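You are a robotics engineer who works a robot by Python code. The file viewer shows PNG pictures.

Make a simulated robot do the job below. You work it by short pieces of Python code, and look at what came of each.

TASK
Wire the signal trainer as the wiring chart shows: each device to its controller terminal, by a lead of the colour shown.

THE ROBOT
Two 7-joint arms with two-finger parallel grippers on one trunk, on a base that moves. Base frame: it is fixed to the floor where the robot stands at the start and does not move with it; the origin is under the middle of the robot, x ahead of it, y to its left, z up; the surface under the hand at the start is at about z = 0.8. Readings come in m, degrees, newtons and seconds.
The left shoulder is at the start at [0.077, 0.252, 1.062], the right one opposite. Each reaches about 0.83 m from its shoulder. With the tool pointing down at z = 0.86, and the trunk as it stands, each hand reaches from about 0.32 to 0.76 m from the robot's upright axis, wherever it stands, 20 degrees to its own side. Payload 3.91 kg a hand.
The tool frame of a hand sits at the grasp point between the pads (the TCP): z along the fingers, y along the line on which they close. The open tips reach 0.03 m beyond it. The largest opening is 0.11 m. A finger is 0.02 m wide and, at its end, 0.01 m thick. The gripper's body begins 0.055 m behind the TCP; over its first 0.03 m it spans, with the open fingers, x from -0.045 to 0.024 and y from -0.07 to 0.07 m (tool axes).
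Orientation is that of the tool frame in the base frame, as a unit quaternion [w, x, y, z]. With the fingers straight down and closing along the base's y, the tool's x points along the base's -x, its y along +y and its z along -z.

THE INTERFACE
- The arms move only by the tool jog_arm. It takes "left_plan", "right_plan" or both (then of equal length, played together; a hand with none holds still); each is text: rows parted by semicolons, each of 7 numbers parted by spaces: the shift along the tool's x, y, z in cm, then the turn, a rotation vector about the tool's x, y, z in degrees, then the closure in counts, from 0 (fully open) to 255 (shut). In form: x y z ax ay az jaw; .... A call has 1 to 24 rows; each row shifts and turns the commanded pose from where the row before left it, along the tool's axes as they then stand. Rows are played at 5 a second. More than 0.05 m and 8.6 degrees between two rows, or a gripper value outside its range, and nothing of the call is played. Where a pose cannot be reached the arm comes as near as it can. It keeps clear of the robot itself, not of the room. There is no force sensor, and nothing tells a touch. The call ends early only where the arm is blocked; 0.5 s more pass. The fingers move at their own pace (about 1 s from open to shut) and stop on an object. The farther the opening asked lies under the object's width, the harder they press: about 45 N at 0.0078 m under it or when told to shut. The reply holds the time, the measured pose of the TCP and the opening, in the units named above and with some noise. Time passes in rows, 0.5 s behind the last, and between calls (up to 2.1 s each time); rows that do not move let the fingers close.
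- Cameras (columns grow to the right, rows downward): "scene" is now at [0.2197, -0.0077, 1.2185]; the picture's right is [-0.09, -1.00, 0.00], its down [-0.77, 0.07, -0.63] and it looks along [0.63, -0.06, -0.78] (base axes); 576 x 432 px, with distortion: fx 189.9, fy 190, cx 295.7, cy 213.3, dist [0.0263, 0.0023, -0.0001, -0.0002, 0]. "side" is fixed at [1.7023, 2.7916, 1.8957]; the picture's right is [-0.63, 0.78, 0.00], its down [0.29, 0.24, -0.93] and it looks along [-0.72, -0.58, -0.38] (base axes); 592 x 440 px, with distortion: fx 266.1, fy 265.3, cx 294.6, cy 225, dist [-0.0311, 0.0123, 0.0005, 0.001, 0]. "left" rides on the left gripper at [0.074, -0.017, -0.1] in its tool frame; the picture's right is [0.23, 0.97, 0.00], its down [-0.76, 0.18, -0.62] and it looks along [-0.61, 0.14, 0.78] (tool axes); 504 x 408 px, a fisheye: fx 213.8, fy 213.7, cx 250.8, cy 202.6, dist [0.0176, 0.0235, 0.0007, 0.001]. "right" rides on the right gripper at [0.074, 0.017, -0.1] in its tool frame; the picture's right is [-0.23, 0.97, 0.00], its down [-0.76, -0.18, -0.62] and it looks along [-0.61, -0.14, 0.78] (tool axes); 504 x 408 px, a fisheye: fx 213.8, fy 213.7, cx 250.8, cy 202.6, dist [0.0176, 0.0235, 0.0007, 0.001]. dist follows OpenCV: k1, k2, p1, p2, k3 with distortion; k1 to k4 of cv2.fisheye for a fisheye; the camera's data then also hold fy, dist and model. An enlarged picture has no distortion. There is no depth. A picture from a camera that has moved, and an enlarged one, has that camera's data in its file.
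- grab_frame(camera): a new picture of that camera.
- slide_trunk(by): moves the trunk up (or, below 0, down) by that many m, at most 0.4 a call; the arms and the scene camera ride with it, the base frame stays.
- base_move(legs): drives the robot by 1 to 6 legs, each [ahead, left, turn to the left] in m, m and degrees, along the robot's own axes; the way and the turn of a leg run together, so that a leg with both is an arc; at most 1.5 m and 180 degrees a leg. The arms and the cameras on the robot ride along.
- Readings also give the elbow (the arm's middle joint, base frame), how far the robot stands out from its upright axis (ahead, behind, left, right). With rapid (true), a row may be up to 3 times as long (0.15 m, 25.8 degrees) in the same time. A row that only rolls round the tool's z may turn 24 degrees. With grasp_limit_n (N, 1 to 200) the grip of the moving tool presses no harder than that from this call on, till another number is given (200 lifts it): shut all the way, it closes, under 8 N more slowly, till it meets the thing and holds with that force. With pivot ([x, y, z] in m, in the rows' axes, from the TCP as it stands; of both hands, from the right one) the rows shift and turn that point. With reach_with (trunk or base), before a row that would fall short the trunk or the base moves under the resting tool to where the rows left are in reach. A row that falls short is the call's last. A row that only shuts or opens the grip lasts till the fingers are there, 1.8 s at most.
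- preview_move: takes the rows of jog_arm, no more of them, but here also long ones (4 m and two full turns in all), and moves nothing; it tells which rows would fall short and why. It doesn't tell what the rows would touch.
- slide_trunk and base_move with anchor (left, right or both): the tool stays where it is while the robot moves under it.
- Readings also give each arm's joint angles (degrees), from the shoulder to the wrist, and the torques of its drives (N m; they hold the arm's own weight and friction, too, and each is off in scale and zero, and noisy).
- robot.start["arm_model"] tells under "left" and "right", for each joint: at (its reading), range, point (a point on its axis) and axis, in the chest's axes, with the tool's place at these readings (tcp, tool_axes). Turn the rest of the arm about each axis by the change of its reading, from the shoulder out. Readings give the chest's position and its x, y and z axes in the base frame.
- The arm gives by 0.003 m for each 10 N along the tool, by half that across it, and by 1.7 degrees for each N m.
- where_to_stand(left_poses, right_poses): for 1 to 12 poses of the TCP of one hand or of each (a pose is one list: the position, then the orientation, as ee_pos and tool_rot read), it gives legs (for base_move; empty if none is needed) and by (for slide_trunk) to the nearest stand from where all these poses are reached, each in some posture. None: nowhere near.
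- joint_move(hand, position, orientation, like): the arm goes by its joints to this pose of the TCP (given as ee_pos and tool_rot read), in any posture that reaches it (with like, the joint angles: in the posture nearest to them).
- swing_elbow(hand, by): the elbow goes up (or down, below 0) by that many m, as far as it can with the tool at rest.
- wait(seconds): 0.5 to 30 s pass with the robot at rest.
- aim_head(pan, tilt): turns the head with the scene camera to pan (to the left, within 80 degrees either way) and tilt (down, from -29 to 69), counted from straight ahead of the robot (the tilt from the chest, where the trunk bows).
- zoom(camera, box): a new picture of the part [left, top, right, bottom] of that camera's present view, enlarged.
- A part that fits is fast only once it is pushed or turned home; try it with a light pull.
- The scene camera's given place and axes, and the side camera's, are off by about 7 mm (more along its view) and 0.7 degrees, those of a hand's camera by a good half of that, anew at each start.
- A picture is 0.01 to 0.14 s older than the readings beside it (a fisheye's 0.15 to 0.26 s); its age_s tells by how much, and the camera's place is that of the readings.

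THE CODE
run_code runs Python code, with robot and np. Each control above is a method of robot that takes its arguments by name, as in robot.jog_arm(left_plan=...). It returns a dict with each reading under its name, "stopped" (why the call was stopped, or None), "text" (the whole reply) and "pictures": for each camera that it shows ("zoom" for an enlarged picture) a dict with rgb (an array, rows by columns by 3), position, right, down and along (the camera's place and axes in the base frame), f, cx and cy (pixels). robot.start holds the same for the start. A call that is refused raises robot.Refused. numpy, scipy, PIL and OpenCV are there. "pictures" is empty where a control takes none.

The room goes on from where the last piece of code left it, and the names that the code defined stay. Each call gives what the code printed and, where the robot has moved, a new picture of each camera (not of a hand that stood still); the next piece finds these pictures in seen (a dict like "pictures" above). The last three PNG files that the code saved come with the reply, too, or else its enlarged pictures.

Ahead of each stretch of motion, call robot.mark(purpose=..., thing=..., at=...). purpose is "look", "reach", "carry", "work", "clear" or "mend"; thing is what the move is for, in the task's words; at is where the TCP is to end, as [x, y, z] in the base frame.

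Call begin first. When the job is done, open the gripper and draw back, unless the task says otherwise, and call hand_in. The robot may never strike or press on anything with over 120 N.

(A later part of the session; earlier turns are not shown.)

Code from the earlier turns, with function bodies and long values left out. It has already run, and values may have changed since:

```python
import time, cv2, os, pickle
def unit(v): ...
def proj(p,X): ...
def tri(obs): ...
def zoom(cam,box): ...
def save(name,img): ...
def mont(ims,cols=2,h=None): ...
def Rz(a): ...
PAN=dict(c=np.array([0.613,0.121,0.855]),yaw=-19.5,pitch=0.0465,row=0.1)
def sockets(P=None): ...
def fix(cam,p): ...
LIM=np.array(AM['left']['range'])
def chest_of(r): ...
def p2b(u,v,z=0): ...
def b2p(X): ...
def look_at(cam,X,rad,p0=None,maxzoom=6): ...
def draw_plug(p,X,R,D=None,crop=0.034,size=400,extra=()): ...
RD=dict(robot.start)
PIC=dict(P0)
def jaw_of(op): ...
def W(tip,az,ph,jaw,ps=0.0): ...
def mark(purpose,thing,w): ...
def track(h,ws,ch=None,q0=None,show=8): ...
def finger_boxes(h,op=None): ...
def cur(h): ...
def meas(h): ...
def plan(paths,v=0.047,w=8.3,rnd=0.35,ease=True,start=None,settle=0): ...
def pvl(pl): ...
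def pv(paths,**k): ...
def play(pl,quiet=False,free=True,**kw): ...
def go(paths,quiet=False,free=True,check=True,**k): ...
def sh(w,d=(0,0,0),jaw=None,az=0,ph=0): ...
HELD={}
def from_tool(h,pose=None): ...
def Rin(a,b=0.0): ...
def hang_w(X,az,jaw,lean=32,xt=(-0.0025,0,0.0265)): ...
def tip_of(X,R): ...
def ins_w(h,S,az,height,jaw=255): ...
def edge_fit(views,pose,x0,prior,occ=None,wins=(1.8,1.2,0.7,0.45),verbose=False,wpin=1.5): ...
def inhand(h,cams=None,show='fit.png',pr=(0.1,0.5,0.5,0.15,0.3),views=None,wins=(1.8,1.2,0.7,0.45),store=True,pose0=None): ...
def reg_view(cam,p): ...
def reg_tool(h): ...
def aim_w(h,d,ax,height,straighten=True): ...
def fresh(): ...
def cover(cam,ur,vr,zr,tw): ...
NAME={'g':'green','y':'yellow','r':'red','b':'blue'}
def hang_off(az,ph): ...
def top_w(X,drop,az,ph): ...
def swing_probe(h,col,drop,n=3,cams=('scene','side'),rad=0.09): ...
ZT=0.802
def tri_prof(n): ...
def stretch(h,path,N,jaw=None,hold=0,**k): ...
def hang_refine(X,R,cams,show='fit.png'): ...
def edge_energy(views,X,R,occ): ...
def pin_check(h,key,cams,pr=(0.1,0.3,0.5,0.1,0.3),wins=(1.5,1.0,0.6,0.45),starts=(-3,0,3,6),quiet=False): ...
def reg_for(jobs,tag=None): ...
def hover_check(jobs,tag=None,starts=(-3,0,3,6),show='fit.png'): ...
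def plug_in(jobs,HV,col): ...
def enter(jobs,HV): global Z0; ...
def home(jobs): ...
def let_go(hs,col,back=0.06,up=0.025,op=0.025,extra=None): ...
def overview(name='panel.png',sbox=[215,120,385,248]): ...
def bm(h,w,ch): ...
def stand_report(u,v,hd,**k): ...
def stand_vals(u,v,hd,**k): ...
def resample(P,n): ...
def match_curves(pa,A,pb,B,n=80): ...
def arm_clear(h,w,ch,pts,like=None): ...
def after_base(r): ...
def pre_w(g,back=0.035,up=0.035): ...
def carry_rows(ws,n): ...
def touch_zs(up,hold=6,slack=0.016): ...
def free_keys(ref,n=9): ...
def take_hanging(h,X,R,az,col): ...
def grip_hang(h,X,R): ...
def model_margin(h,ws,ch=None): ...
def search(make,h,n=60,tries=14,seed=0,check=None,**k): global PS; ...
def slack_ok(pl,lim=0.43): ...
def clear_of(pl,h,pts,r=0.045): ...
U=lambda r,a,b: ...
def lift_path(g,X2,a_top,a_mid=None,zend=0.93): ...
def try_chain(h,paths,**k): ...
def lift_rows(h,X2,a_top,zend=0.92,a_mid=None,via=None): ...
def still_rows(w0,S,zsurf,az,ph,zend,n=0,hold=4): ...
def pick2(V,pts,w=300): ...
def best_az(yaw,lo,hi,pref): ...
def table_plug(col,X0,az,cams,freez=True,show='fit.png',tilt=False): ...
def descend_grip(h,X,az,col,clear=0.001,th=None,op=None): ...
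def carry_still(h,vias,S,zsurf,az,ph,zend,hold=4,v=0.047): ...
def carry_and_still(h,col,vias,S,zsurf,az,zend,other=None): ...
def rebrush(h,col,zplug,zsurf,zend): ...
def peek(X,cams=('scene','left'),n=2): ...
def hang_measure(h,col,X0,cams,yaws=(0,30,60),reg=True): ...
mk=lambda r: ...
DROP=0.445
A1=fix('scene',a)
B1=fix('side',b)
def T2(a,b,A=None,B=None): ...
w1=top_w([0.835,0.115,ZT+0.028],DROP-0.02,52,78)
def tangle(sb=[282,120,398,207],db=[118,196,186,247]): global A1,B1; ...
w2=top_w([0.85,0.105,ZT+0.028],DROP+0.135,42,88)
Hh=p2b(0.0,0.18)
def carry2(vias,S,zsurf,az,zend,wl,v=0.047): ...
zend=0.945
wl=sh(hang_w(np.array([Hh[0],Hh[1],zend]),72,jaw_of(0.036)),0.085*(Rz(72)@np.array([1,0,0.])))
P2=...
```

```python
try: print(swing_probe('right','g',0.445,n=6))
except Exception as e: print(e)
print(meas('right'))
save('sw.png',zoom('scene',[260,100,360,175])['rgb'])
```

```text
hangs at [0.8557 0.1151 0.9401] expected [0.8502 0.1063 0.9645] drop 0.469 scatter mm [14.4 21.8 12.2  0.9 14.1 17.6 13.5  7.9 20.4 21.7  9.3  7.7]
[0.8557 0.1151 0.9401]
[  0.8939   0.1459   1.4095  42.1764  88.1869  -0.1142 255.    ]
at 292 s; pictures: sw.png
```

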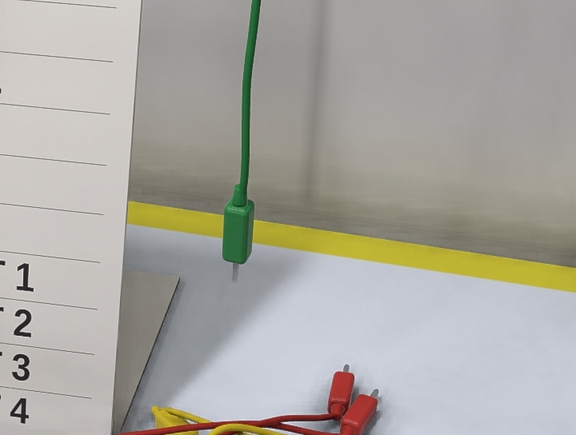

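```python
DROP=0.460
def touch_zs(up,hold=3,slack=0.014):
    zs=[0.003,-0.007]+[-0.013]*3+[-0.010,-0.0075,-0.0055,-0.0038,-0.0021,-0.0004,0.0013,0.003,0.005,0.008,0.014]
    m=max(1,int(np.ceil((up-0.014)/0.022))); return zs+list(0.014+(up-0.014)*(np.arange(1,m+1)/m))
zend=0.935; wl=sh(hang_w(np.array([Hh[0],Hh[1],zend]),72,jaw_of(0.036)),0.08*(Rz(72)@np.array([1,0,0.])))
at=85; via=top_w([0.775,0.255,0.95],DROP,66,82)
P2,nA=carry2([via],Hh,0.8508,at,zend,[wl]); t=pvl(P2); print(len(P2['right']),nA,t[:200])
def play_split(P2,n):
    play({h:p[:n] for h,p in P2.items()},quiet=True); play({h:p[n:] for h,p in P2.items()})
if 'every row' in t:
    mark('carry','green lead',P2['right'][-1]); play_split(P2,nA+3)
    seq=peek(np.array([Hh[0],Hh[1],zend]))
```

```text
32 13 every row is in reach
right tip [0.6806 0.3538 1.3962] ang [84.87 77.7  -0.01] open 0.0119 q [157, 4, -73, 53, 138, -51, 157] elbow z 1.2586
left tip [0.6988 0.3717 0.9289] ang [ 72.17 -32.16  -0.04] open 0.0358 q [116, 45, -71, 86, -66, 92, 114] elbow z 1.0425
t 302.8 chest [0.2269, 0.1665, 1.0725] base [0.1669, 0.164, 2.6]
right miss mm [-0.1  0.5  1.2] deg [-0.13 -0.3  -0.01] off [-1.6 -0.7 -1.3]
left miss mm [-1.5  1.  -1.4] deg [ 0.17 -0.16 -0.04] off [ 0.2 -0.7 -0.9]
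at 305 s; pictures: scene, right, left, side, sw.png
```

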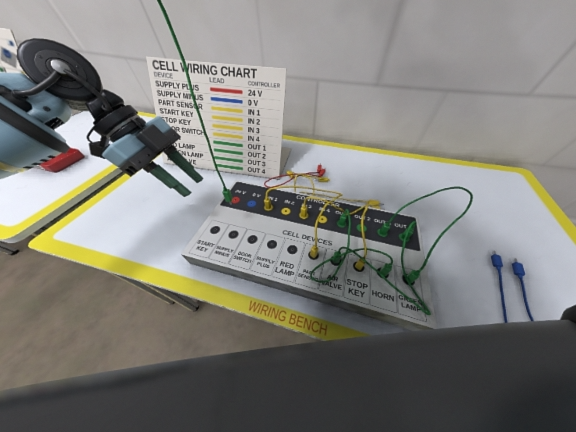

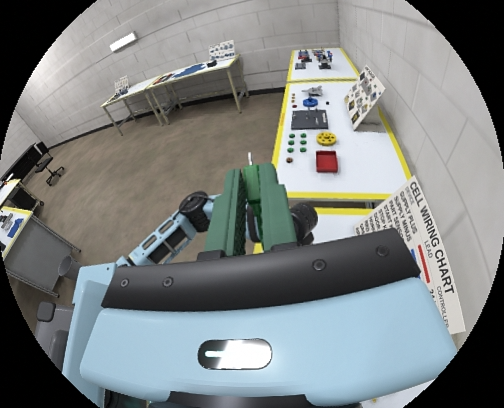

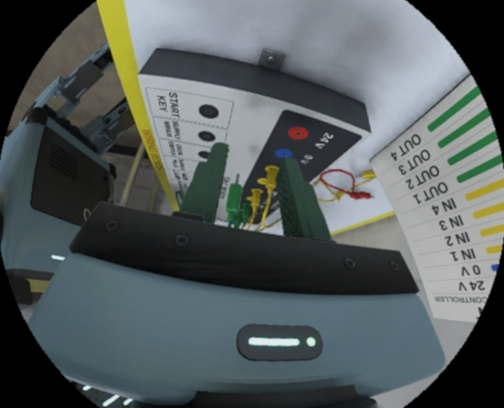

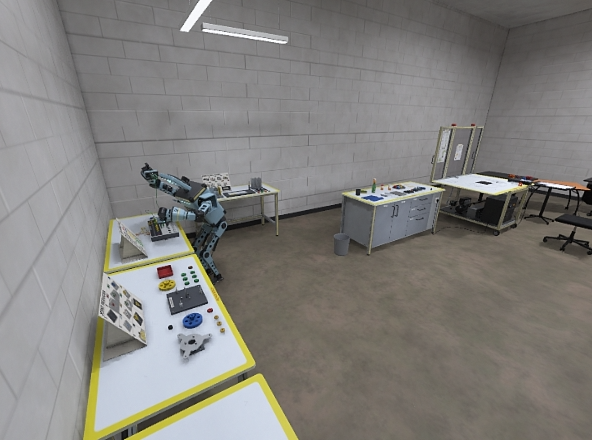

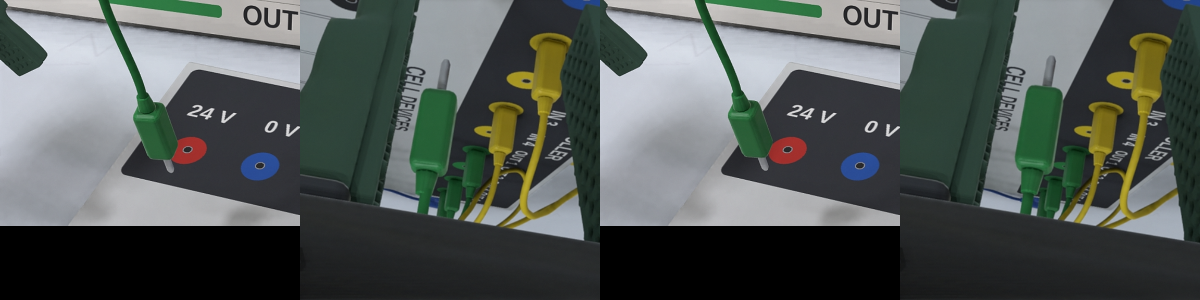

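```python
X0,e=pick2(seq[-1],[(150,128),(139,128)]); print(X0,e)
Xh,Rh,yh,ims,sc=hang_measure('left','g',X0,('left','scene'))
```

```text
[0.6718 0.2984 0.9297] [0.0007238045535089836, 0.0007238045535089912]
left sees 4 sockets, mean offset mm [-0.68  0.23] spread [0.02 0.05]
left registered: shift [ 0.51 -0.21 -0.02] turn [-0.01 -0.04  0.01]
scene sees 7 sockets, mean offset mm [0.24 0.11] spread [0.04 0.04]
scene registered: shift [-0.09 -0.13 -0.01] turn [ 0.01  0.01 -0.  ]
plug [0.6711 0.2962 0.9293] for this hand [0.6705 0.2965 0.9293] yaw 86 axis [-0.003 -0.008 -1.   ] score [0.93 0.9 ]
at 306 s; pictures: fit.png
```

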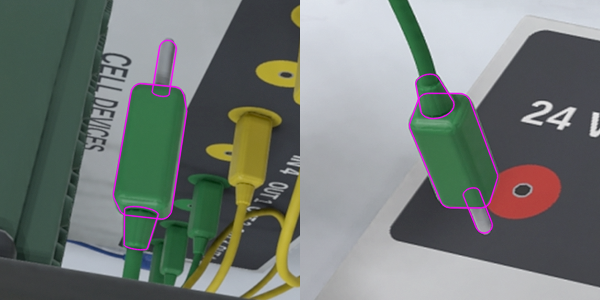

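```python
take_hanging('left',Xh,Rh,best_az(yh,42,100,70),'g'); inhand('left',cams=('left',),pr=(0.1,0.3,1.5,0.1,0.3))
a=zoom('scene',[290,165,400,248]); save('a.png',cv2.resize(a['rgb'],None,fx=2,fy=2,interpolation=cv2.INTER_CUBIC)); A1=fix('scene',a)
b=zoom('side',[138,208,186,244]); save('b.png',cv2.resize(b['rgb'],None,fx=2,fy=2,interpolation=cv2.INTER_CUBIC)); B1=fix('side',b)
```

```text
miss [ 1.  -1.8  0.2]
grip left 0.0118 plug in tool [-0.5  0.  24.8] angle 31.3
in hand left [ 0.37  0.19 24.51] angle 31.4 change [0.22 0.84 0.19 0.11 0.34] [[75, 10, 33]] err 0.15
at 308 s; pictures: scene, left, side, fit.png, a.png, b.png
```

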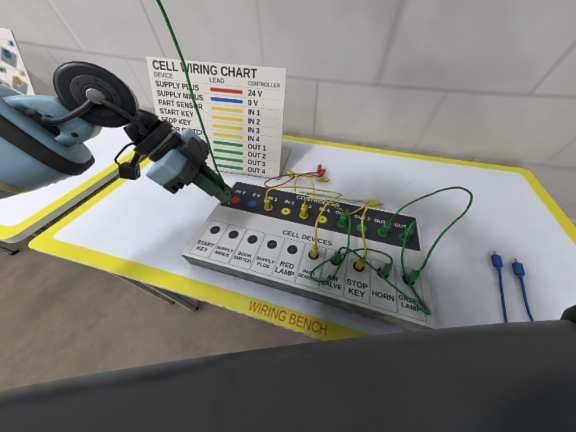

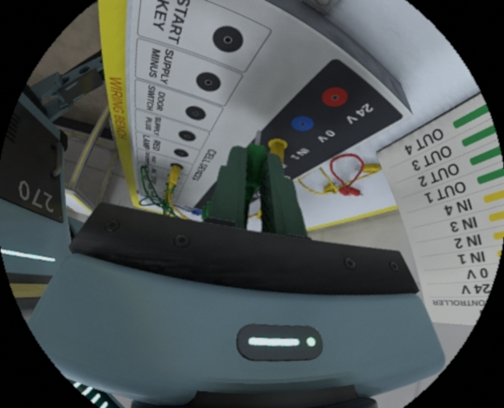

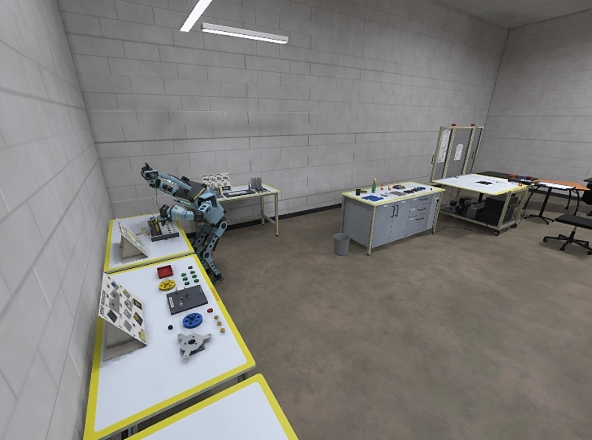

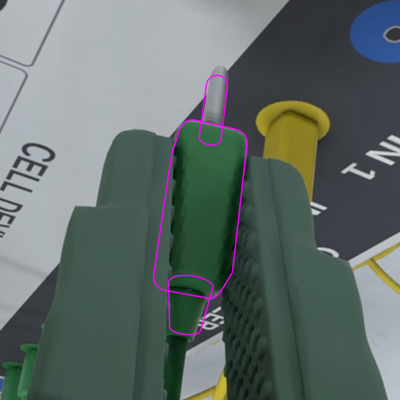

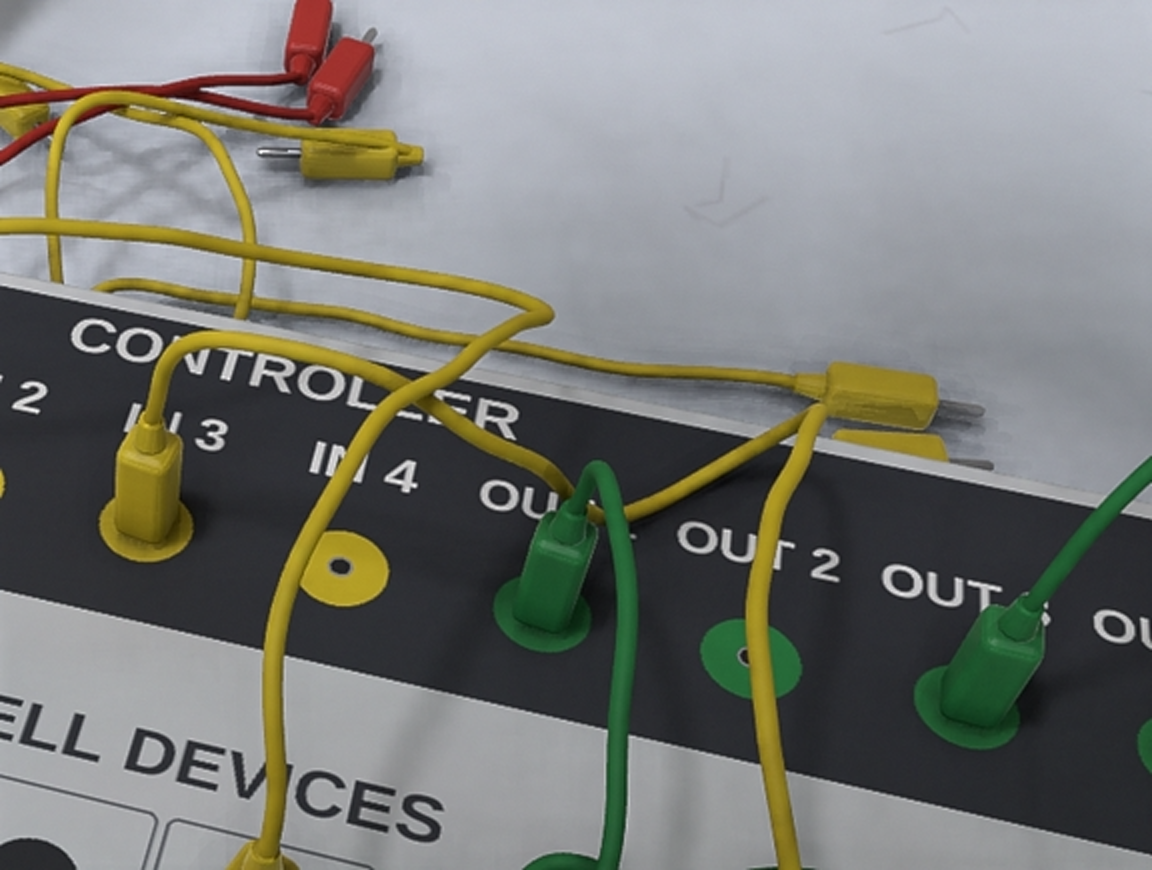

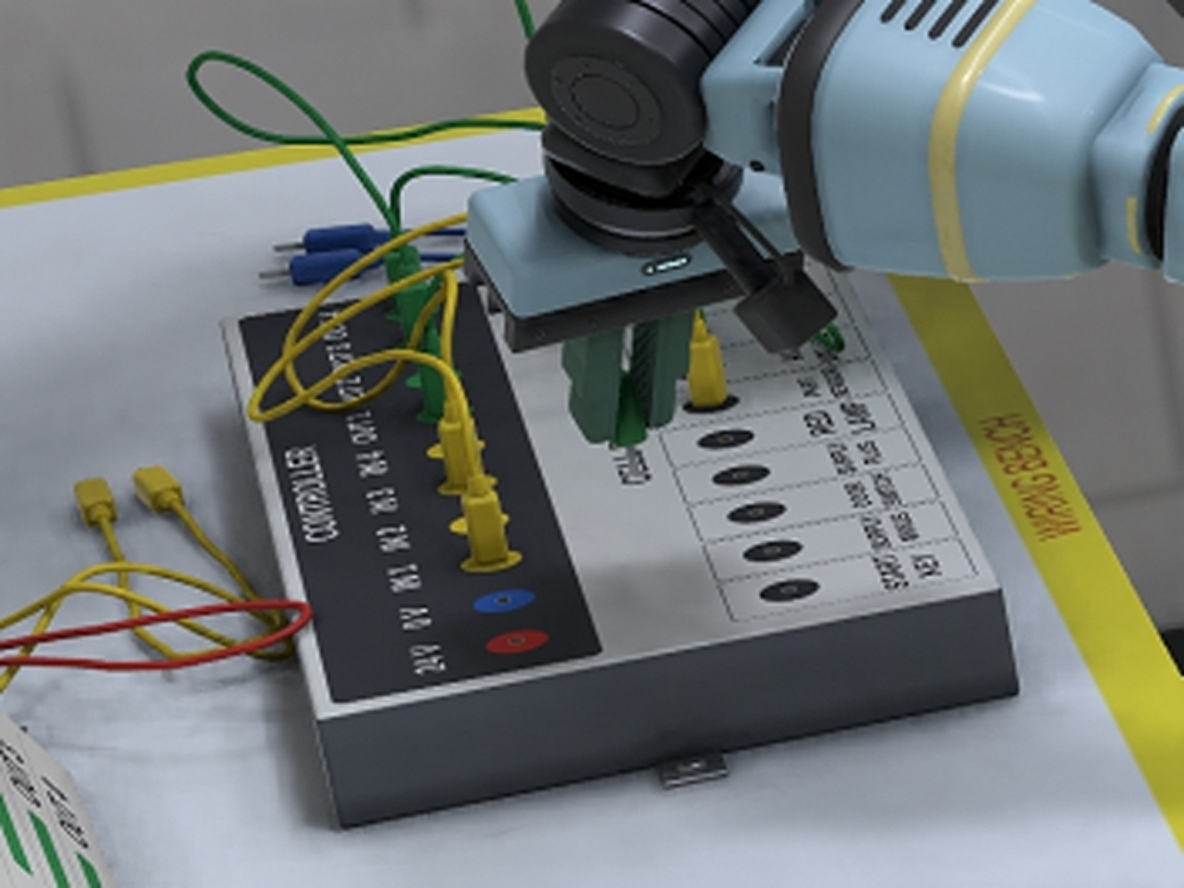

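```python
K=sockets()
def on_curves(pa,A,pb,B,n=9):
    """for points of curve B: the place on curve A with which the rays meet best"""
    A=resample(np.array(A,float),200); out=[]
    for b in resample(np.array(B,float),n):
        c=[tri([(pa,a),(pb,b)]) for a in A]; i=int(np.argmin([x[1][0] for x in c])); out.append(np.r_[b2p(c[i][0]),c[i][0][2]-0.8508,c[i][1][0]])
    return np.array(out)
print(on_curves(A1,np.array([(790,865),(770,740),(757,640),(765,550),(780,490),(820,410)])/2,B1,np.array([(465,215),(380,250),(310,310),(287,365)])/2).round(4))
print(on_curves(A1,np.array([(268,840),(275,660),(310,530),(380,410),(480,345),(548,315)])/2,B1,np.array([(460,262),(400,278),(350,300),(290,360),(255,410)])/2).round(4))
print(on_curves(A1,np.array([(0,225),(250,250),(480,285),(548,315)])/2,B1,np.array([(450,385),(400,352),(330,370),(255,415)])/2).round(4))
print({k:b2p(K[k]).round(3) for k in('C3','C5','C7','D4')})
```

```text
[[ 0.0261 -0.1036  0.0741  0.0001]
 [ 0.0376 -0.1055  0.0703  0.0001]
 [ 0.049  -0.1085  0.0661  0.0001]
 [ 0.0603 -0.1116  0.0619  0.0001]
 [ 0.0706 -0.1142  0.054   0.0001]
 [ 0.0808 -0.1167  0.0459  0.    ]
 [ 0.091  -0.1193  0.0379  0.    ]
 [ 0.0978 -0.1208  0.0259  0.    ]
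 [ 0.1045 -0.1223  0.0137  0.0001]]
[[ 0.0342 -0.0299  0.0777  0.0001]
 [ 0.0464 -0.0361  0.0742  0.0001]
 [ 0.0585 -0.0422  0.0706  0.0001]
 [ 0.0705 -0.0482  0.065   0.    ]
 [ 0.0818 -0.0524  0.0578  0.0001]
 [ 0.092  -0.0535  0.0488  0.0001]
 [ 0.1024 -0.0551  0.0399  0.0001]
 [ 0.1115 -0.0544  0.03    0.    ]
 [ 0.1206 -0.0535  0.0199  0.0001]]
[[ 0.058   0.0654  0.0655  0.0104]
 [ 0.0612  0.064   0.0693  0.0052]
 [ 0.0645  0.0625  0.0731  0.    ]
 [ 0.0735  0.0435  0.0672  0.    ]
 [ 0.0831  0.0271  0.0604  0.    ]
 [ 0.0928  0.0114  0.0534  0.    ]
 [ 0.1022  0.0002  0.0452  0.    ]
 [ 0.1116 -0.0102  0.0371  0.    ]
 [ 0.1212 -0.0218  0.0287  0.    ]]
{'C3': array([0.05, 0.07]), 'C5': array([ 0.05 , -0.023]), 'C7': array([ 0.05 , -0.117]), 'D4': array([-0.05 ,  0.023])}
at 308 s; pictures: none, as the robot has not moved
```

```python
wl=ins_w('left',K['D4'],72,0.009); wr=ins_w('right',K['C7'],232,0.009); vh=p2b(0,1)-p2b(0,0); uh=p2b(1,0)-p2b(0,0)
l0=cur('left')
mk=lambda r:{'right':[W([U(r,.62,.70),U(r,.20,.27),U(r,1.18,1.27)],U(r,105,130),U(r,38,60),255),W([U(r,.60,.66),U(r,.03,.10),U(r,1.05,1.12)],U(r,170,205),U(r,-15,10),255),sh(wr,-0.014*vh+[0,0,0.085],az=-4),sh(wr,-0.014*vh+[0,0,0.03]),wr],
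  'left':[l0*0.6+sh(wl,[0,0,0.06])*0.4,sh(wl,0.02*vh+[0,0,0.05]),sh(wl,0.008*vh+[0,0,0.03]),sh(wl,[0,0,0.012]),wr*0+wl]}
pl=search(mk,'right',check=lambda p:slack_ok(p,0.44),settle=2,n=50)
if pl: print(pl['right'][-9:].round(3)); track('right',pl['right'])
```

```text
try 0 of 50 rows 27 margin 6
    [  0.62   0.23   1.19 121.32  44.02   0.   255.  ]
    [  0.64   0.1    1.06 200.27 -13.51   0.   255.  ]
    [  0.62  -0.02   0.97 228.   -34.95   0.86 255.  ]
    [  0.62  -0.02   0.91 232.   -34.95   0.86 255.  ]
    [  0.62  -0.01   0.88 232.   -34.95   0.86 255.  ]
[[  0.637   0.078   1.045 203.497 -16.098   0.161 255.   ]
 [  0.633   0.056   1.027 210.002 -21.038   0.302 255.   ]
 [  0.627   0.029   1.006 216.453 -26.025   0.502 255.   ]
 [  0.621   0.002   0.984 222.932 -30.954   0.7   255.   ]
 [  0.616  -0.019   0.95  229.312 -34.944   0.86  255.   ]
 [  0.618  -0.015   0.904 231.993 -34.95    0.86  255.   ]
 [  0.621  -0.006   0.883 232.    -34.95    0.86  255.   ]
 [  0.621  -0.006   0.883 232.    -34.95    0.86  255.   ]
 [  0.621  -0.006   0.883 232.    -34.95    0.86  255.   ]]
    ([156, 5, -73, 54, 140, -55, 154], [0.53, -0.07, 1.25], 14, 5)
    ([149, 11, -70, 61, 141, -78, 143], [0.55, -0.11, 1.22], 21, 8)
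    ([146, 11, -72, 63, 140, -96, 128], [0.56, -0.11, 1.2], 18, 8)
    ([149, 10, -80, 63, 137, -108, 107], [0.55, -0.1, 1.21], 7, 8)
    ([154, 12, -90, 72, 132, -107, 86], [0.54, -0.11, 1.24], 8, 10)
    ([155, 20, -91, 90, 120, -99, 71], [0.53, -0.16, 1.24], 14, 10)
    ([153, 35, -91, 113, 107, -87, 57], [0.51, -0.24, 1.21], 16, 12)
    ([140, 62, -85, 134, 92, -73, 34], [0.44, -0.36, 1.12], 9, 18)
    ([136, 69, -105, 138, 78, -52, 23], [0.41, -0.38, 1.09], 6, 9)
    ([136, 69, -105, 138, 78, -52, 23], [0.41, -0.38, 1.09], 6, 0)
at 308 s; pictures: scene, side
```

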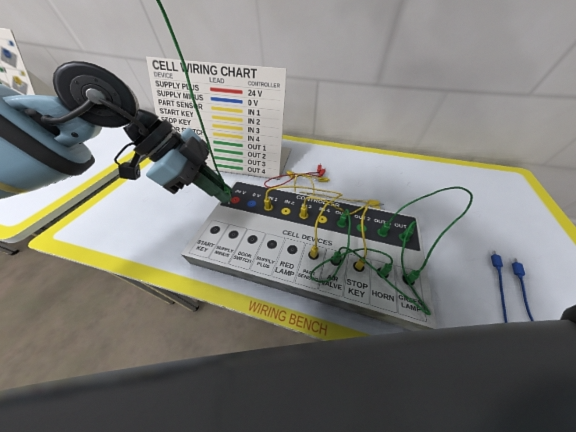

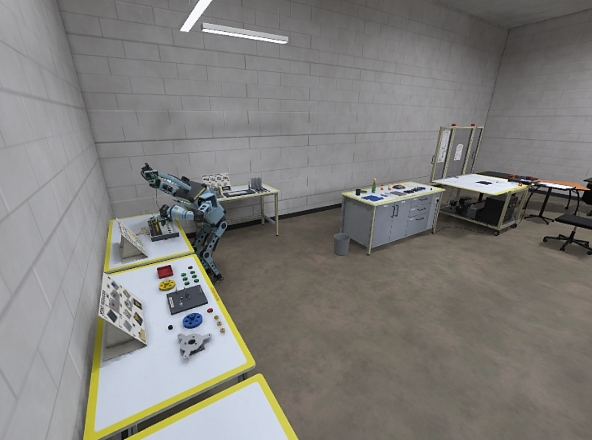

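```python
ch=chest_of(RD)
print([(a,bm('right',ins_w('right',K['C7'],a,-0.018),ch),bm('right',ins_w('right',K['C7'],a,0.009),ch)) for a in (232,240,250,260,270)])
wr=ins_w('right',K['C7'],252,0.009); ar=sh(wr,-0.014*vh+[0,0,0.085],az=-6); al=sh(wl,0.02*vh+[0,0,0.04])
def tail2(pl,paths,v=0.02):
    B=plan(paths,v=v,start={h:pl[h][-1] for h in pl},ease=False); 
    return {h:np.vstack([pl[h],B[h][:-1],(B[h][-1]*2+B[h][-2])/3,B[h][-1],B[h][-1],B[h][-1]]) for h in pl}
mk=lambda r:{'right':[W([U(r,.62,.70),U(r,.20,.27),U(r,1.18,1.27)],U(r,105,135),U(r,38,60),255),W([U(r,.60,.67),U(r,.03,.12),U(r,1.04,1.12)],U(r,180,215),U(r,-20,5),255),ar],
  'left':[l0*0.7+al*0.3,l0*0.35+al*0.65,al]}
pl=search(mk,'right',check=lambda p:slack_ok(p,0.44),n=50)
pl=tail2(pl,{'right':[sh(wr,-0.013*vh+[0,0,0.03]),wr],'left':[sh(wl,0.005*vh+[0,0,0.015]),wl]})
print(pvl(pl),len(pl['right'])); print(pl['right'][-14:].round(3)); track('right',pl['right'])
```

```text
[(232, 6, 6), (240, 9, 9), (250, 14, 13), (260, 18, 18), (270, 23, 23)]
try 0 of 50 rows 26 margin 8
    [  0.64   0.21   1.23 110.75  39.48   0.   255.  ]
    [  0.65   0.1    1.07 190.29 -13.07   0.   255.  ]
    [  0.62  -0.02   0.97 246.   -34.95   0.86 255.  ]
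every row is in reach 34
[[  0.64    0.055   1.031 212.488 -21.789   0.343 255.   ]
 [  0.635   0.038   1.017 219.944 -24.717   0.458 255.   ]
 [  0.63    0.022   1.003 227.395 -27.643   0.573 255.   ]
 [  0.625   0.005   0.989 234.841 -30.568   0.688 255.   ]
 [  0.62   -0.012   0.975 242.281 -33.49    0.803 255.   ]
 [  0.618  -0.02    0.968 246.    -34.95    0.86  255.   ]
 [  0.618  -0.02    0.951 247.905 -34.95    0.86  255.   ]
 [  0.618  -0.019   0.933 249.81  -34.95    0.86  255.   ]
 [  0.618  -0.018   0.916 251.44  -34.95    0.86  255.   ]
 [  0.62   -0.013   0.899 252.    -34.95    0.86  255.   ]
 [  0.622  -0.009   0.889 252.    -34.95    0.86  255.   ]
 [  0.622  -0.007   0.883 252.    -34.95    0.86  255.   ]
 [  0.622  -0.007   0.883 252.    -34.95    0.86  255.   ]
 [  0.622  -0.007   0.883 252.    -34.95    0.86  255.   ]]
    ([156, 5, -72, 53, 139, -56, 155], [0.52, -0.07, 1.26], 13, 5)
    ([152, 12, -71, 59, 138, -88, 143], [0.54, -0.12, 1.23], 18, 8)
    ([153, 10, -81, 58, 137, -107, 118], [0.54, -0.1, 1.24], 7, 8)
    ([159, 12, -94, 69, 132, -106, 89], [0.52, -0.11, 1.26], 8, 10)
    ([154, 23, -89, 94, 113, -98, 72], [0.53, -0.18, 1.23], 15, 10)
    ([151, 43, -90, 120, 101, -82, 48], [0.49, -0.28, 1.19], 19, 12)
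    ([151, 69, -103, 130, 106, -61, 1], [0.4, -0.38, 1.13], 13, 17)
    ([133, 72, -95, 129, 103, -58, -14], [0.4, -0.39, 1.08], 14, 5)
    ([122, 70, -89, 129, 97, -56, -13], [0.41, -0.38, 1.06], 14, 0)
    ([122, 70, -89, 129, 97, -56, -13], [0.41, -0.38, 1.06], 14, 0)
at 308 s; pictures: scene, side
```

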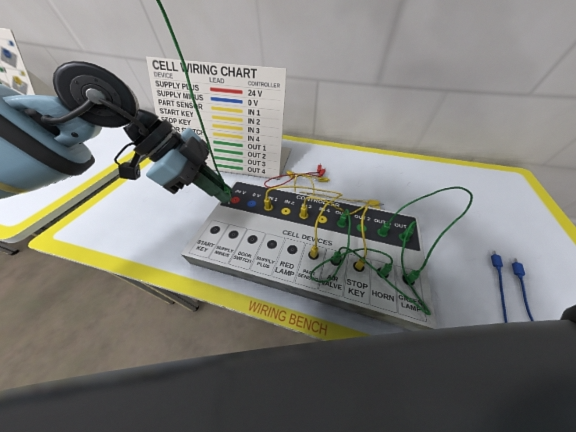

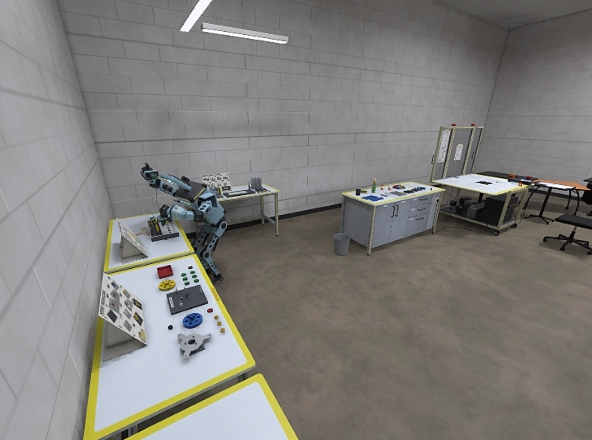

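```python
mark('carry','green lead: to RED LAMP and OUT 2',wr); play(pl)
jobs={'left':('D4',('left','scene')),'right':('C7',('right','scene'))}
HV=hover_check(jobs)
```

```text
right tip [ 0.6211 -0.0089  0.8816] ang [252.17 -35.13   0.81] open 0.0119 q [109, 70, -76, 129, 95, -60, -13] elbow z 1.0386
left tip [0.5764 0.1607 0.8839] ang [ 72.21 -31.55   0.04] open 0.0118 q [114, 29, -79, 113, -80, 71, 151] elbow z 1.0235
t 315.4 chest [0.2269, 0.1654, 1.0729] base [0.1668, 0.164, 2.6]
right miss mm [-1.3 -2.3 -1.7] deg [ 0.17 -0.18 -0.05] off [-0.4  1.7  0.4]
left miss mm [1.2 0.4 0.9] deg [ 0.21 -0.11  0.38] off [-2.1  0.8 -2.1]
left sees 4 sockets, mean offset mm [ 0.48 -0.2 ] spread [0.11 0.26]
left registered: shift [-0.5  -0.05 -0.1 ] turn [ 0.04 -0.09 -0.06]
right sees 1 sockets, mean offset mm [0.11 0.76] spread [0. 0.]
right registered: shift [-0.03 -0.03 -0.12] turn [-0.01  0.    0.  ]
scene sees 6 sockets, mean offset mm [0.19 0.09] spread [0.03 0.07]
scene registered: shift [-0.11 -0.06 -0.21] turn [-0.01 -0.01  0.  ]
   start 3 score 1.23 [0.6  0.63] in tool [-0.38 -0.1  24.8 ] angle 39.4
left D4 pin - socket mm [ 1.21  3.48 10.05] axis [ 0.037  0.132 -0.991]
   start 0 score 1.35 [0.62 0.73] in tool [-6.25 -0.16 28.69] angle 36.3
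right C7 pin - socket mm [-1.49 -3.2   7.52] axis [ 0.002 -0.022 -1.   ]
at 316 s; pictures: scene, right, left, side, fit.png
```

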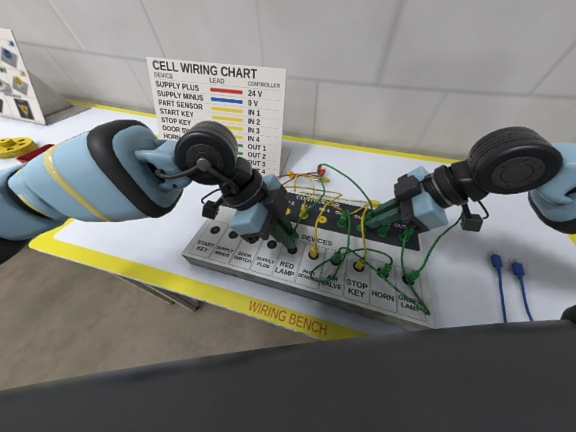

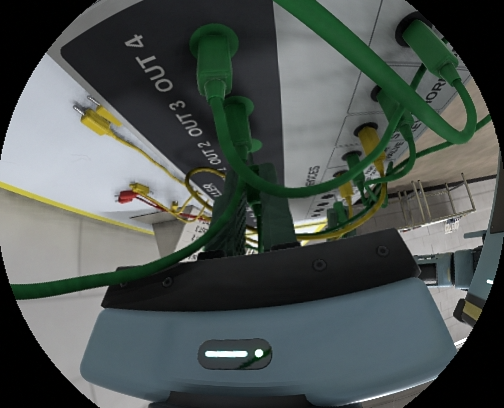

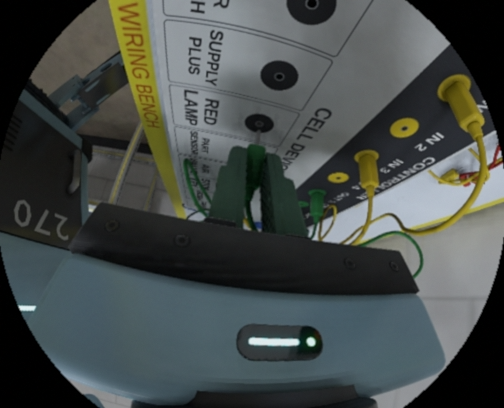

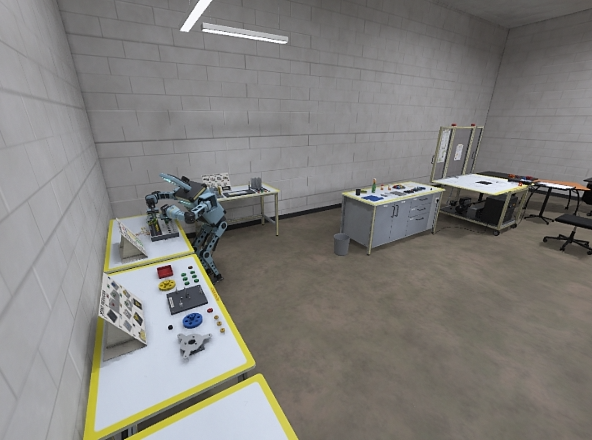

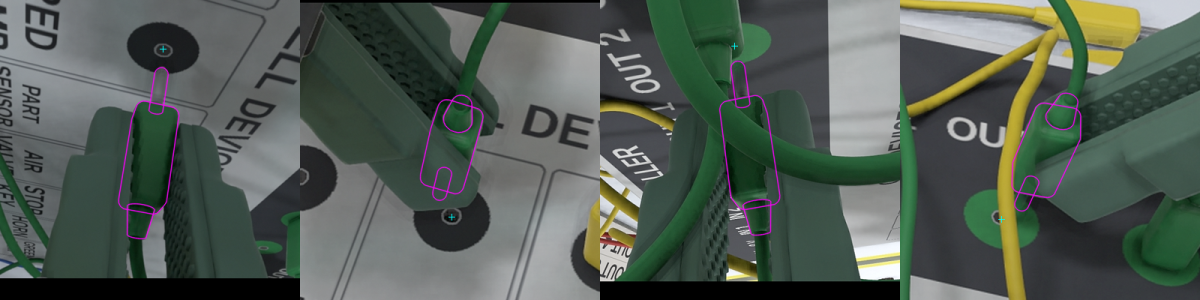

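```python
def big(h,key,cams,rad=0.025,size=400):
    S=K[key]; V=[reg_view(c,look_at(c,S+[0,0,0.018],rad if c!='side' else 0.05,PIC[c])) for c in cams]; ims=[]
    for p in V:
        uv=proj(p,S+[0,0,0.018])[0]; r=p['f']*(rad*1.25)/np.linalg.norm(S-p['position']); k=size/(2*r)
        M=np.array([[k,0,size/2-k*uv[0]],[0,k,size/2-k*uv[1]]]); ims.append(cv2.warpAffine(p['rgb'],M,(size,size),flags=cv2.INTER_CUBIC))
    return V,ims
VL,a=big('left','D4',('left','scene','side')); VR,b=big('right','C7',('right','scene','left')); save('a.png',mont(a+b,3))
```

```text
at 316 s; pictures: a.png
```

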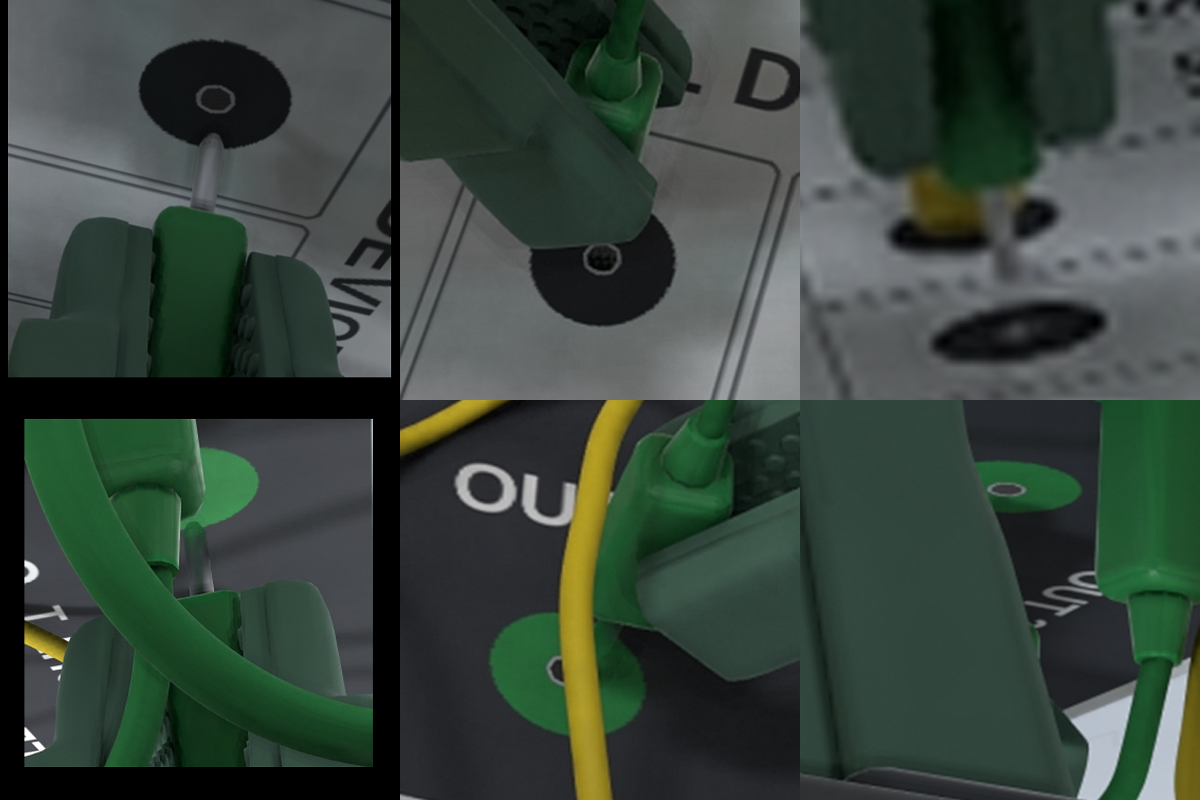

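```python
ims=[]
for h,key in(('left','D4'),('right','C7')):
    d,ax,im=pin_check(h,key,(h,'scene'),starts=(-2,0,2)); X0,R0=from_tool(h,reg_tool(h))
    for c in (h,'scene'):
        p=reg_view(c,look_at(c,X0+[0,0,-0.003],0.03,PIC[c])); ims.append(draw_plug(p,X0,R0,size=560,crop=0.028,extra=[K[key]]))
save('a.png',mont(ims,2))
```

```text
start 0 score 1.27 [0.61 0.67] in tool [-0.42 -0.19 24.68] angle 40.1
   start 2 score 1.06 [0.61 0.45] in tool [-1.24  0.1  26.43] angle 41.0
   start -2 score 1.03 [0.61 0.46] in tool [ 0.78 -0.54 22.18] angle 38.4
left D4 pin - socket mm [ 1.23  3.86 10.22] axis [ 0.041  0.144 -0.989]
   start 0 score 1.35 [0.62 0.73] in tool [-6.26 -0.16 28.73] angle 36.3
   start -2 score 1.29 [0.63 0.66] in tool [-5.98 -0.09 28.63] angle 35.7
   start 2 score 1.16 [0.62 0.56] in tool [-7.   -0.31 29.74] angle 38.6
right C7 pin - socket mm [-1.49 -3.17  7.5 ] axis [ 0.001 -0.022 -1.   ]
at 316 s; pictures: a.png
```

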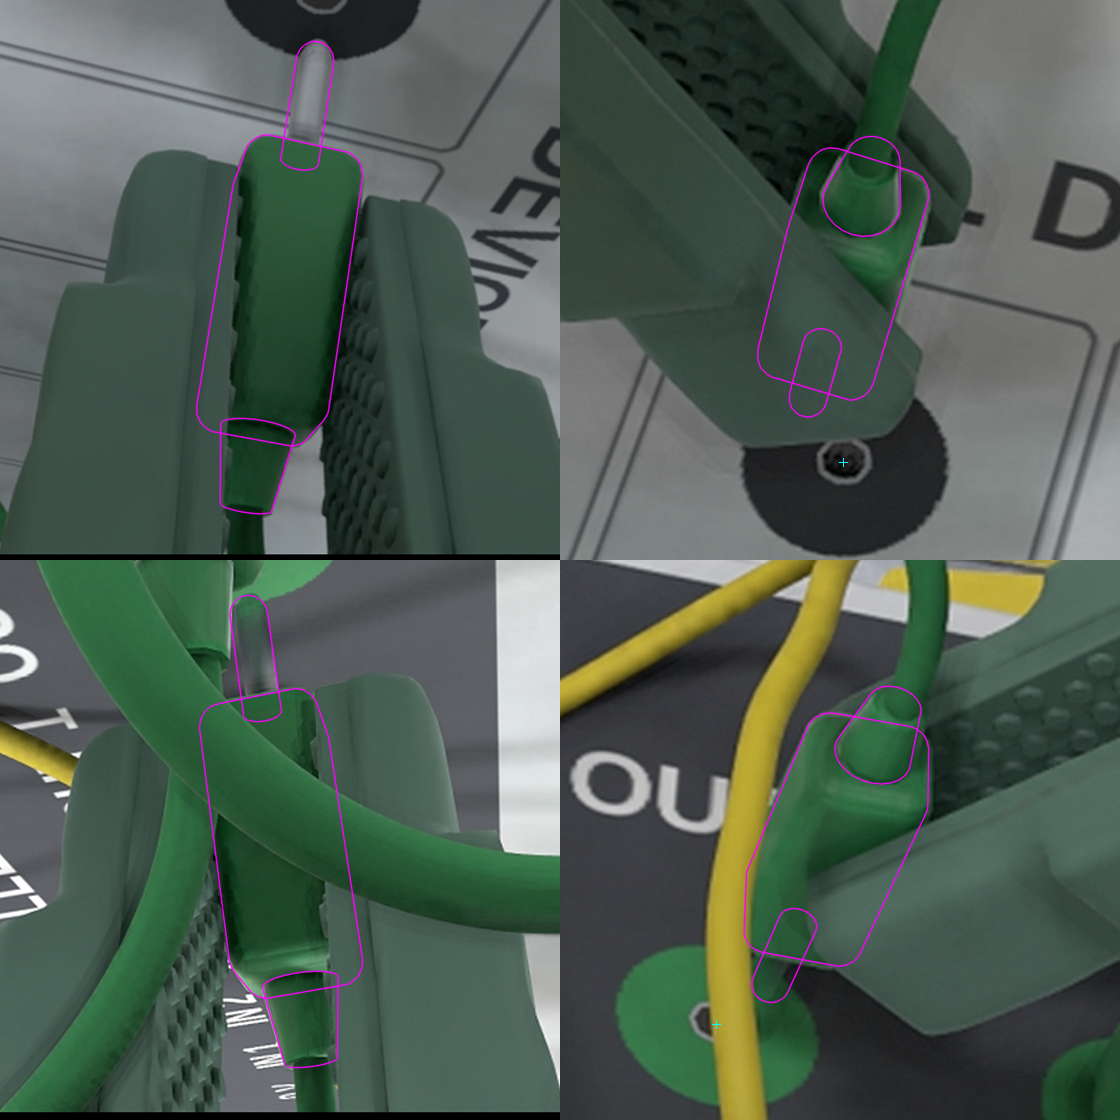

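```python
def fit_angles(h,key,cams,angs=(31,33,35,37,39),shifts=(-1.5,0,1.5),size=300,top=3,pa=0.6,rad=0.035):
    P,T=reg_tool(h); X0,R0=from_tool(h,(P,T)); V=[reg_view(c,look_at(c,X0+[0,0,-0.004],rad,PIC[c])) for c in cams]; occ=finger_boxes(h); res=[]
    ray=T.T@unit(X0-V[0]['position'])
    for a0 in angs:
      for s in shifts:
        x0=HELD[h][0]+ray*s/1e3; ax=Rin(a0)[:,0]; nrm=Rin(a0)[:,2]
        pose=lambda x:(P+T@(x0+(ax*x[0]+nrm*x[1]+np.array([0,x[2],0]))/1e3),T@Rin(a0+x[3],x[4]))
        x,n,e=edge_fit(V,pose,np.zeros(5),lambda x:np.r_[x[:2]*0.1,(x0[1]*1e3+x[2])*1.0,x[3]*pa,x[4]*0.4],occ=occ,wins=(1.3,0.8,0.5))
        X,R=pose(x); en=edge_energy(V,X,R,occ); res.append((sum(en),X,R,en,a0+x[3],(a0,s)))
    res.sort(key=lambda r:-r[0]); ims=[]
    for sc,X,R,en,a,s in res: print(s,'score %.2f'%sc,np.round(en,2),'in tool',(T.T@(X-P)*1e3).round(2),'angle %.1f'%a,'pin-socket',((tip_of(X,R)-K[key])*1e3).round(2))
    return res,V,(P,T)
res,V,PT=fit_angles('left','D4',('left','scene'))
seen_a=[]; ims=[]
for r in res:
    if all(abs(r[4]-a)>1.5 for a in seen_a) and len(seen_a)<3:
        seen_a.append(r[4]); ims.append(np.vstack([draw_plug(p,r[1],r[2],size=420,crop=0.026) for p in V]))
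print(seen_a); save('a.png',np.hstack(ims))
```

```text
(37, 0) score 1.35 [0.64 0.71] in tool [-0.36  0.03 25.02] angle 37.8 pin-socket [1.12 2.6  9.75]
(37, 1.5) score 1.33 [0.64 0.69] in tool [-0.39  0.02 25.05] angle 37.8 pin-socket [1.12 2.57 9.74]
(35, 0) score 1.29 [0.62 0.66] in tool [-0.36  0.12 25.35] angle 35.9 pin-socket [0.79 1.54 9.39]
(39, 0) score 1.23 [0.63 0.6 ] in tool [-0.45 -0.05 24.86] angle 39.3 pin-socket [ 1.28  3.33 10.03]
(39, 1.5) score 1.21 [0.63 0.59] in tool [-0.46 -0.06 24.88] angle 39.3 pin-socket [ 1.27  3.31 10.02]
(35, 1.5) score 1.18 [0.59 0.59] in tool [-0.51  0.14 25.57] angle 35.5 pin-socket [0.46 1.22 9.26]
(33, 0) score 1.11 [0.6  0.51] in tool [-0.62  0.26 25.92] angle 33.2 pin-socket [ 0.67 -0.33  8.96]
(33, 1.5) score 1.08 [0.57 0.51] in tool [-0.64  0.33 26.2 ] angle 33.0 pin-socket [-0.09 -0.37  8.73]
(31, 1.5) score 1.07 [0.58 0.5 ] in tool [-0.65  0.43 26.61] angle 31.0 pin-socket [-0.31 -1.54  8.38]
(37, -1.5) score 1.07 [0.64 0.43] in tool [ 0.7  -0.4  22.68] angle 37.2 pin-socket [ 1.46  4.45 11.16]
(31, 0) score 1.06 [0.57 0.5 ] in tool [ 0.38  0.03 24.16] angle 30.6 pin-socket [0.12 0.36 9.93]
(39, -1.5) score 1.06 [0.64 0.42] in tool [ 0.69 -0.45 22.27] angle 38.9 pin-socket [ 1.73  5.42 11.62]
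(35, -1.5) score 1.06 [0.63 0.43] in tool [ 0.74 -0.25 23.24] angle 35.4 pin-socket [ 1.35  3.24 10.59]
(33, -1.5) score 1.05 [0.59 0.45] in tool [ 0.45 -0.17 23.57] angle 32.8 pin-socket [ 0.49  1.73 10.4 ]
(31, -1.5) score 1.04 [0.57 0.47] in tool [ 0.41  0.04 24.11] angle 30.8 pin-socket [0.09 0.5  9.96]
[np.float64(37.78257884972948), np.float64(35.88356913290223), np.float64(39.2988000120288)]
at 316 s; pictures: a.png
```

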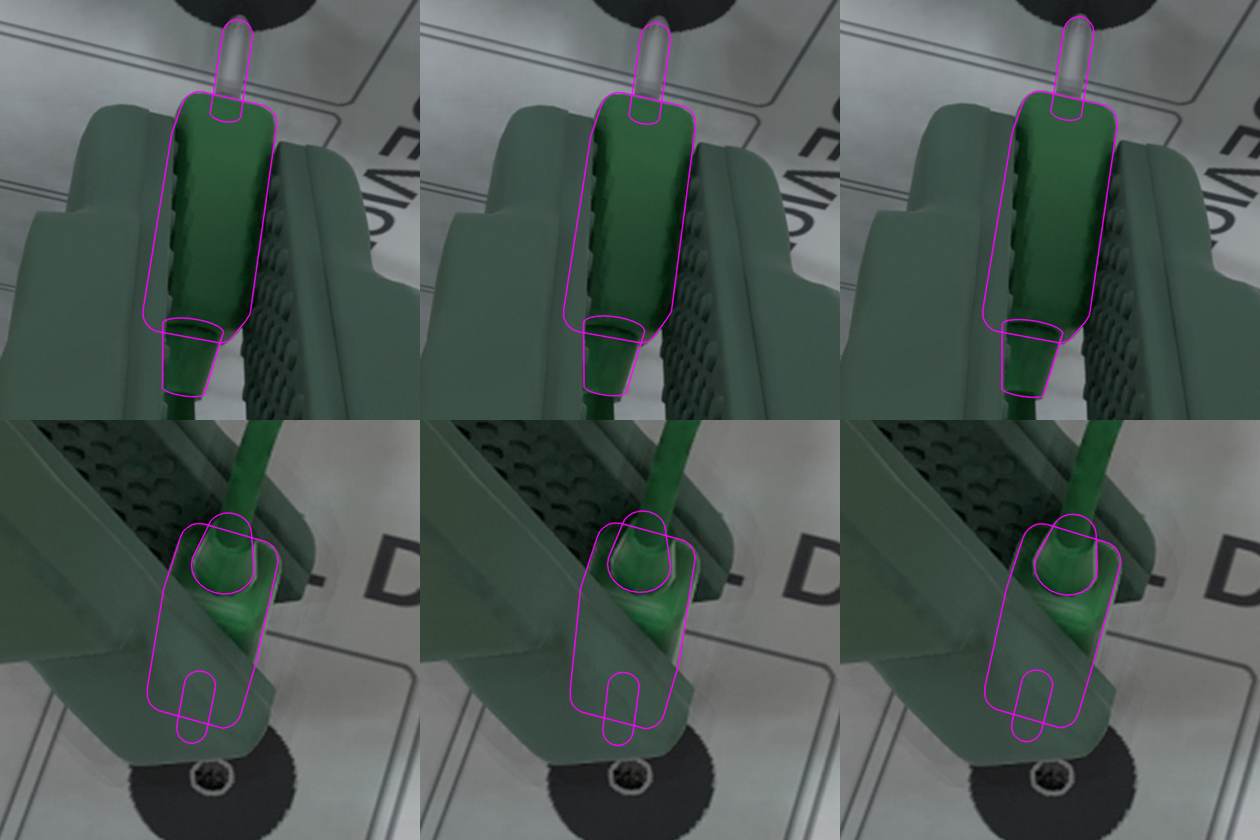

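```python
def adopt(h,key,r,PT):
    P,T=PT; HELD[h]=(T.T@(r[1]-P),T.T@r[2]); return tip_of(r[1],r[2])-K[key],r[2][:,0]
HV={'left':adopt('left','D4',res[0],PT)}; d,ax,_=pin_check('right','C7',('right','scene'),starts=(0,)); HV['right']=(d,ax)
def lower(jobs,HV,col,height=0.002):
    w={h:aim_w(h,*HV[h],height) for h in jobs}; h0=list(jobs)[0]
    mark('work','%s lead: plug in'%NAME[col],sh(w[h0],[0,0,-0.0155])); go({h:[w[h]] for h in jobs},v=0.007,settle=2,check=False,quiet=True)
def recheck(jobs,pa=1.0,size=420):
    reg_for(jobs); out={}; ims=[]
    for h,(k,cs) in jobs.items():
        d,ax,_=pin_check(h,k,cs,starts=(0,),pr=(0.1,0.3,0.5,pa,0.4),wins=(1.0,0.6,0.45)); out[h]=(d,ax); X0,R0=from_tool(h,reg_tool(h))
        ims+=[draw_plug(reg_view(c,look_at(c,X0+[0,0,-0.008],0.032,PIC[c])),X0,R0,size=size,crop=0.036,extra=[K[k]]) for c in cs]
    save('fit.png',mont(ims,2 if len(ims) in(2,4) else 3)); return out
lower(jobs,HV,'g'); HV=recheck(jobs)
```

```text
start 0 score 1.35 [0.62 0.74] in tool [-6.25 -0.16 28.76] angle 36.3
right C7 pin - socket mm [-1.49 -3.16  7.47] axis [ 0.001 -0.022 -1.   ]
left sees 5 sockets, mean offset mm [-1.01 -1.19] spread [0.04 0.23]
left registered: shift [ 0.92  1.17 -0.23] turn [-0.04 -0.1  -0.04]
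right sees 1 sockets, mean offset mm [ 1.9  -0.53] spread [0. 0.]
right registered: shift [-1.39  0.07  0.08] turn [0.01 0.02 0.09]
scene sees 4 sockets, mean offset mm [0.23 0.02] spread [0.03 0.06]
scene registered: shift [-0.12 -0.1  -0.15] turn [ 0.   -0.    0.01]
   start 0 score 1.25 [0.62 0.63] in tool [-0.36 -0.08 24.92] angle 37.8
left D4 pin - socket mm [ 0.24 -0.06  1.8 ] axis [ 0.008  0.004 -1.   ]
   start 0 score 1.10 [0.52 0.58] in tool [-5.92 -0.11 28.29] angle 36.4
right C7 pin - socket mm [-0.47  2.16  2.33] axis [ 0.001 -0.003 -1.   ]
at 317 s; pictures: scene, right, left, side, fit.png
```

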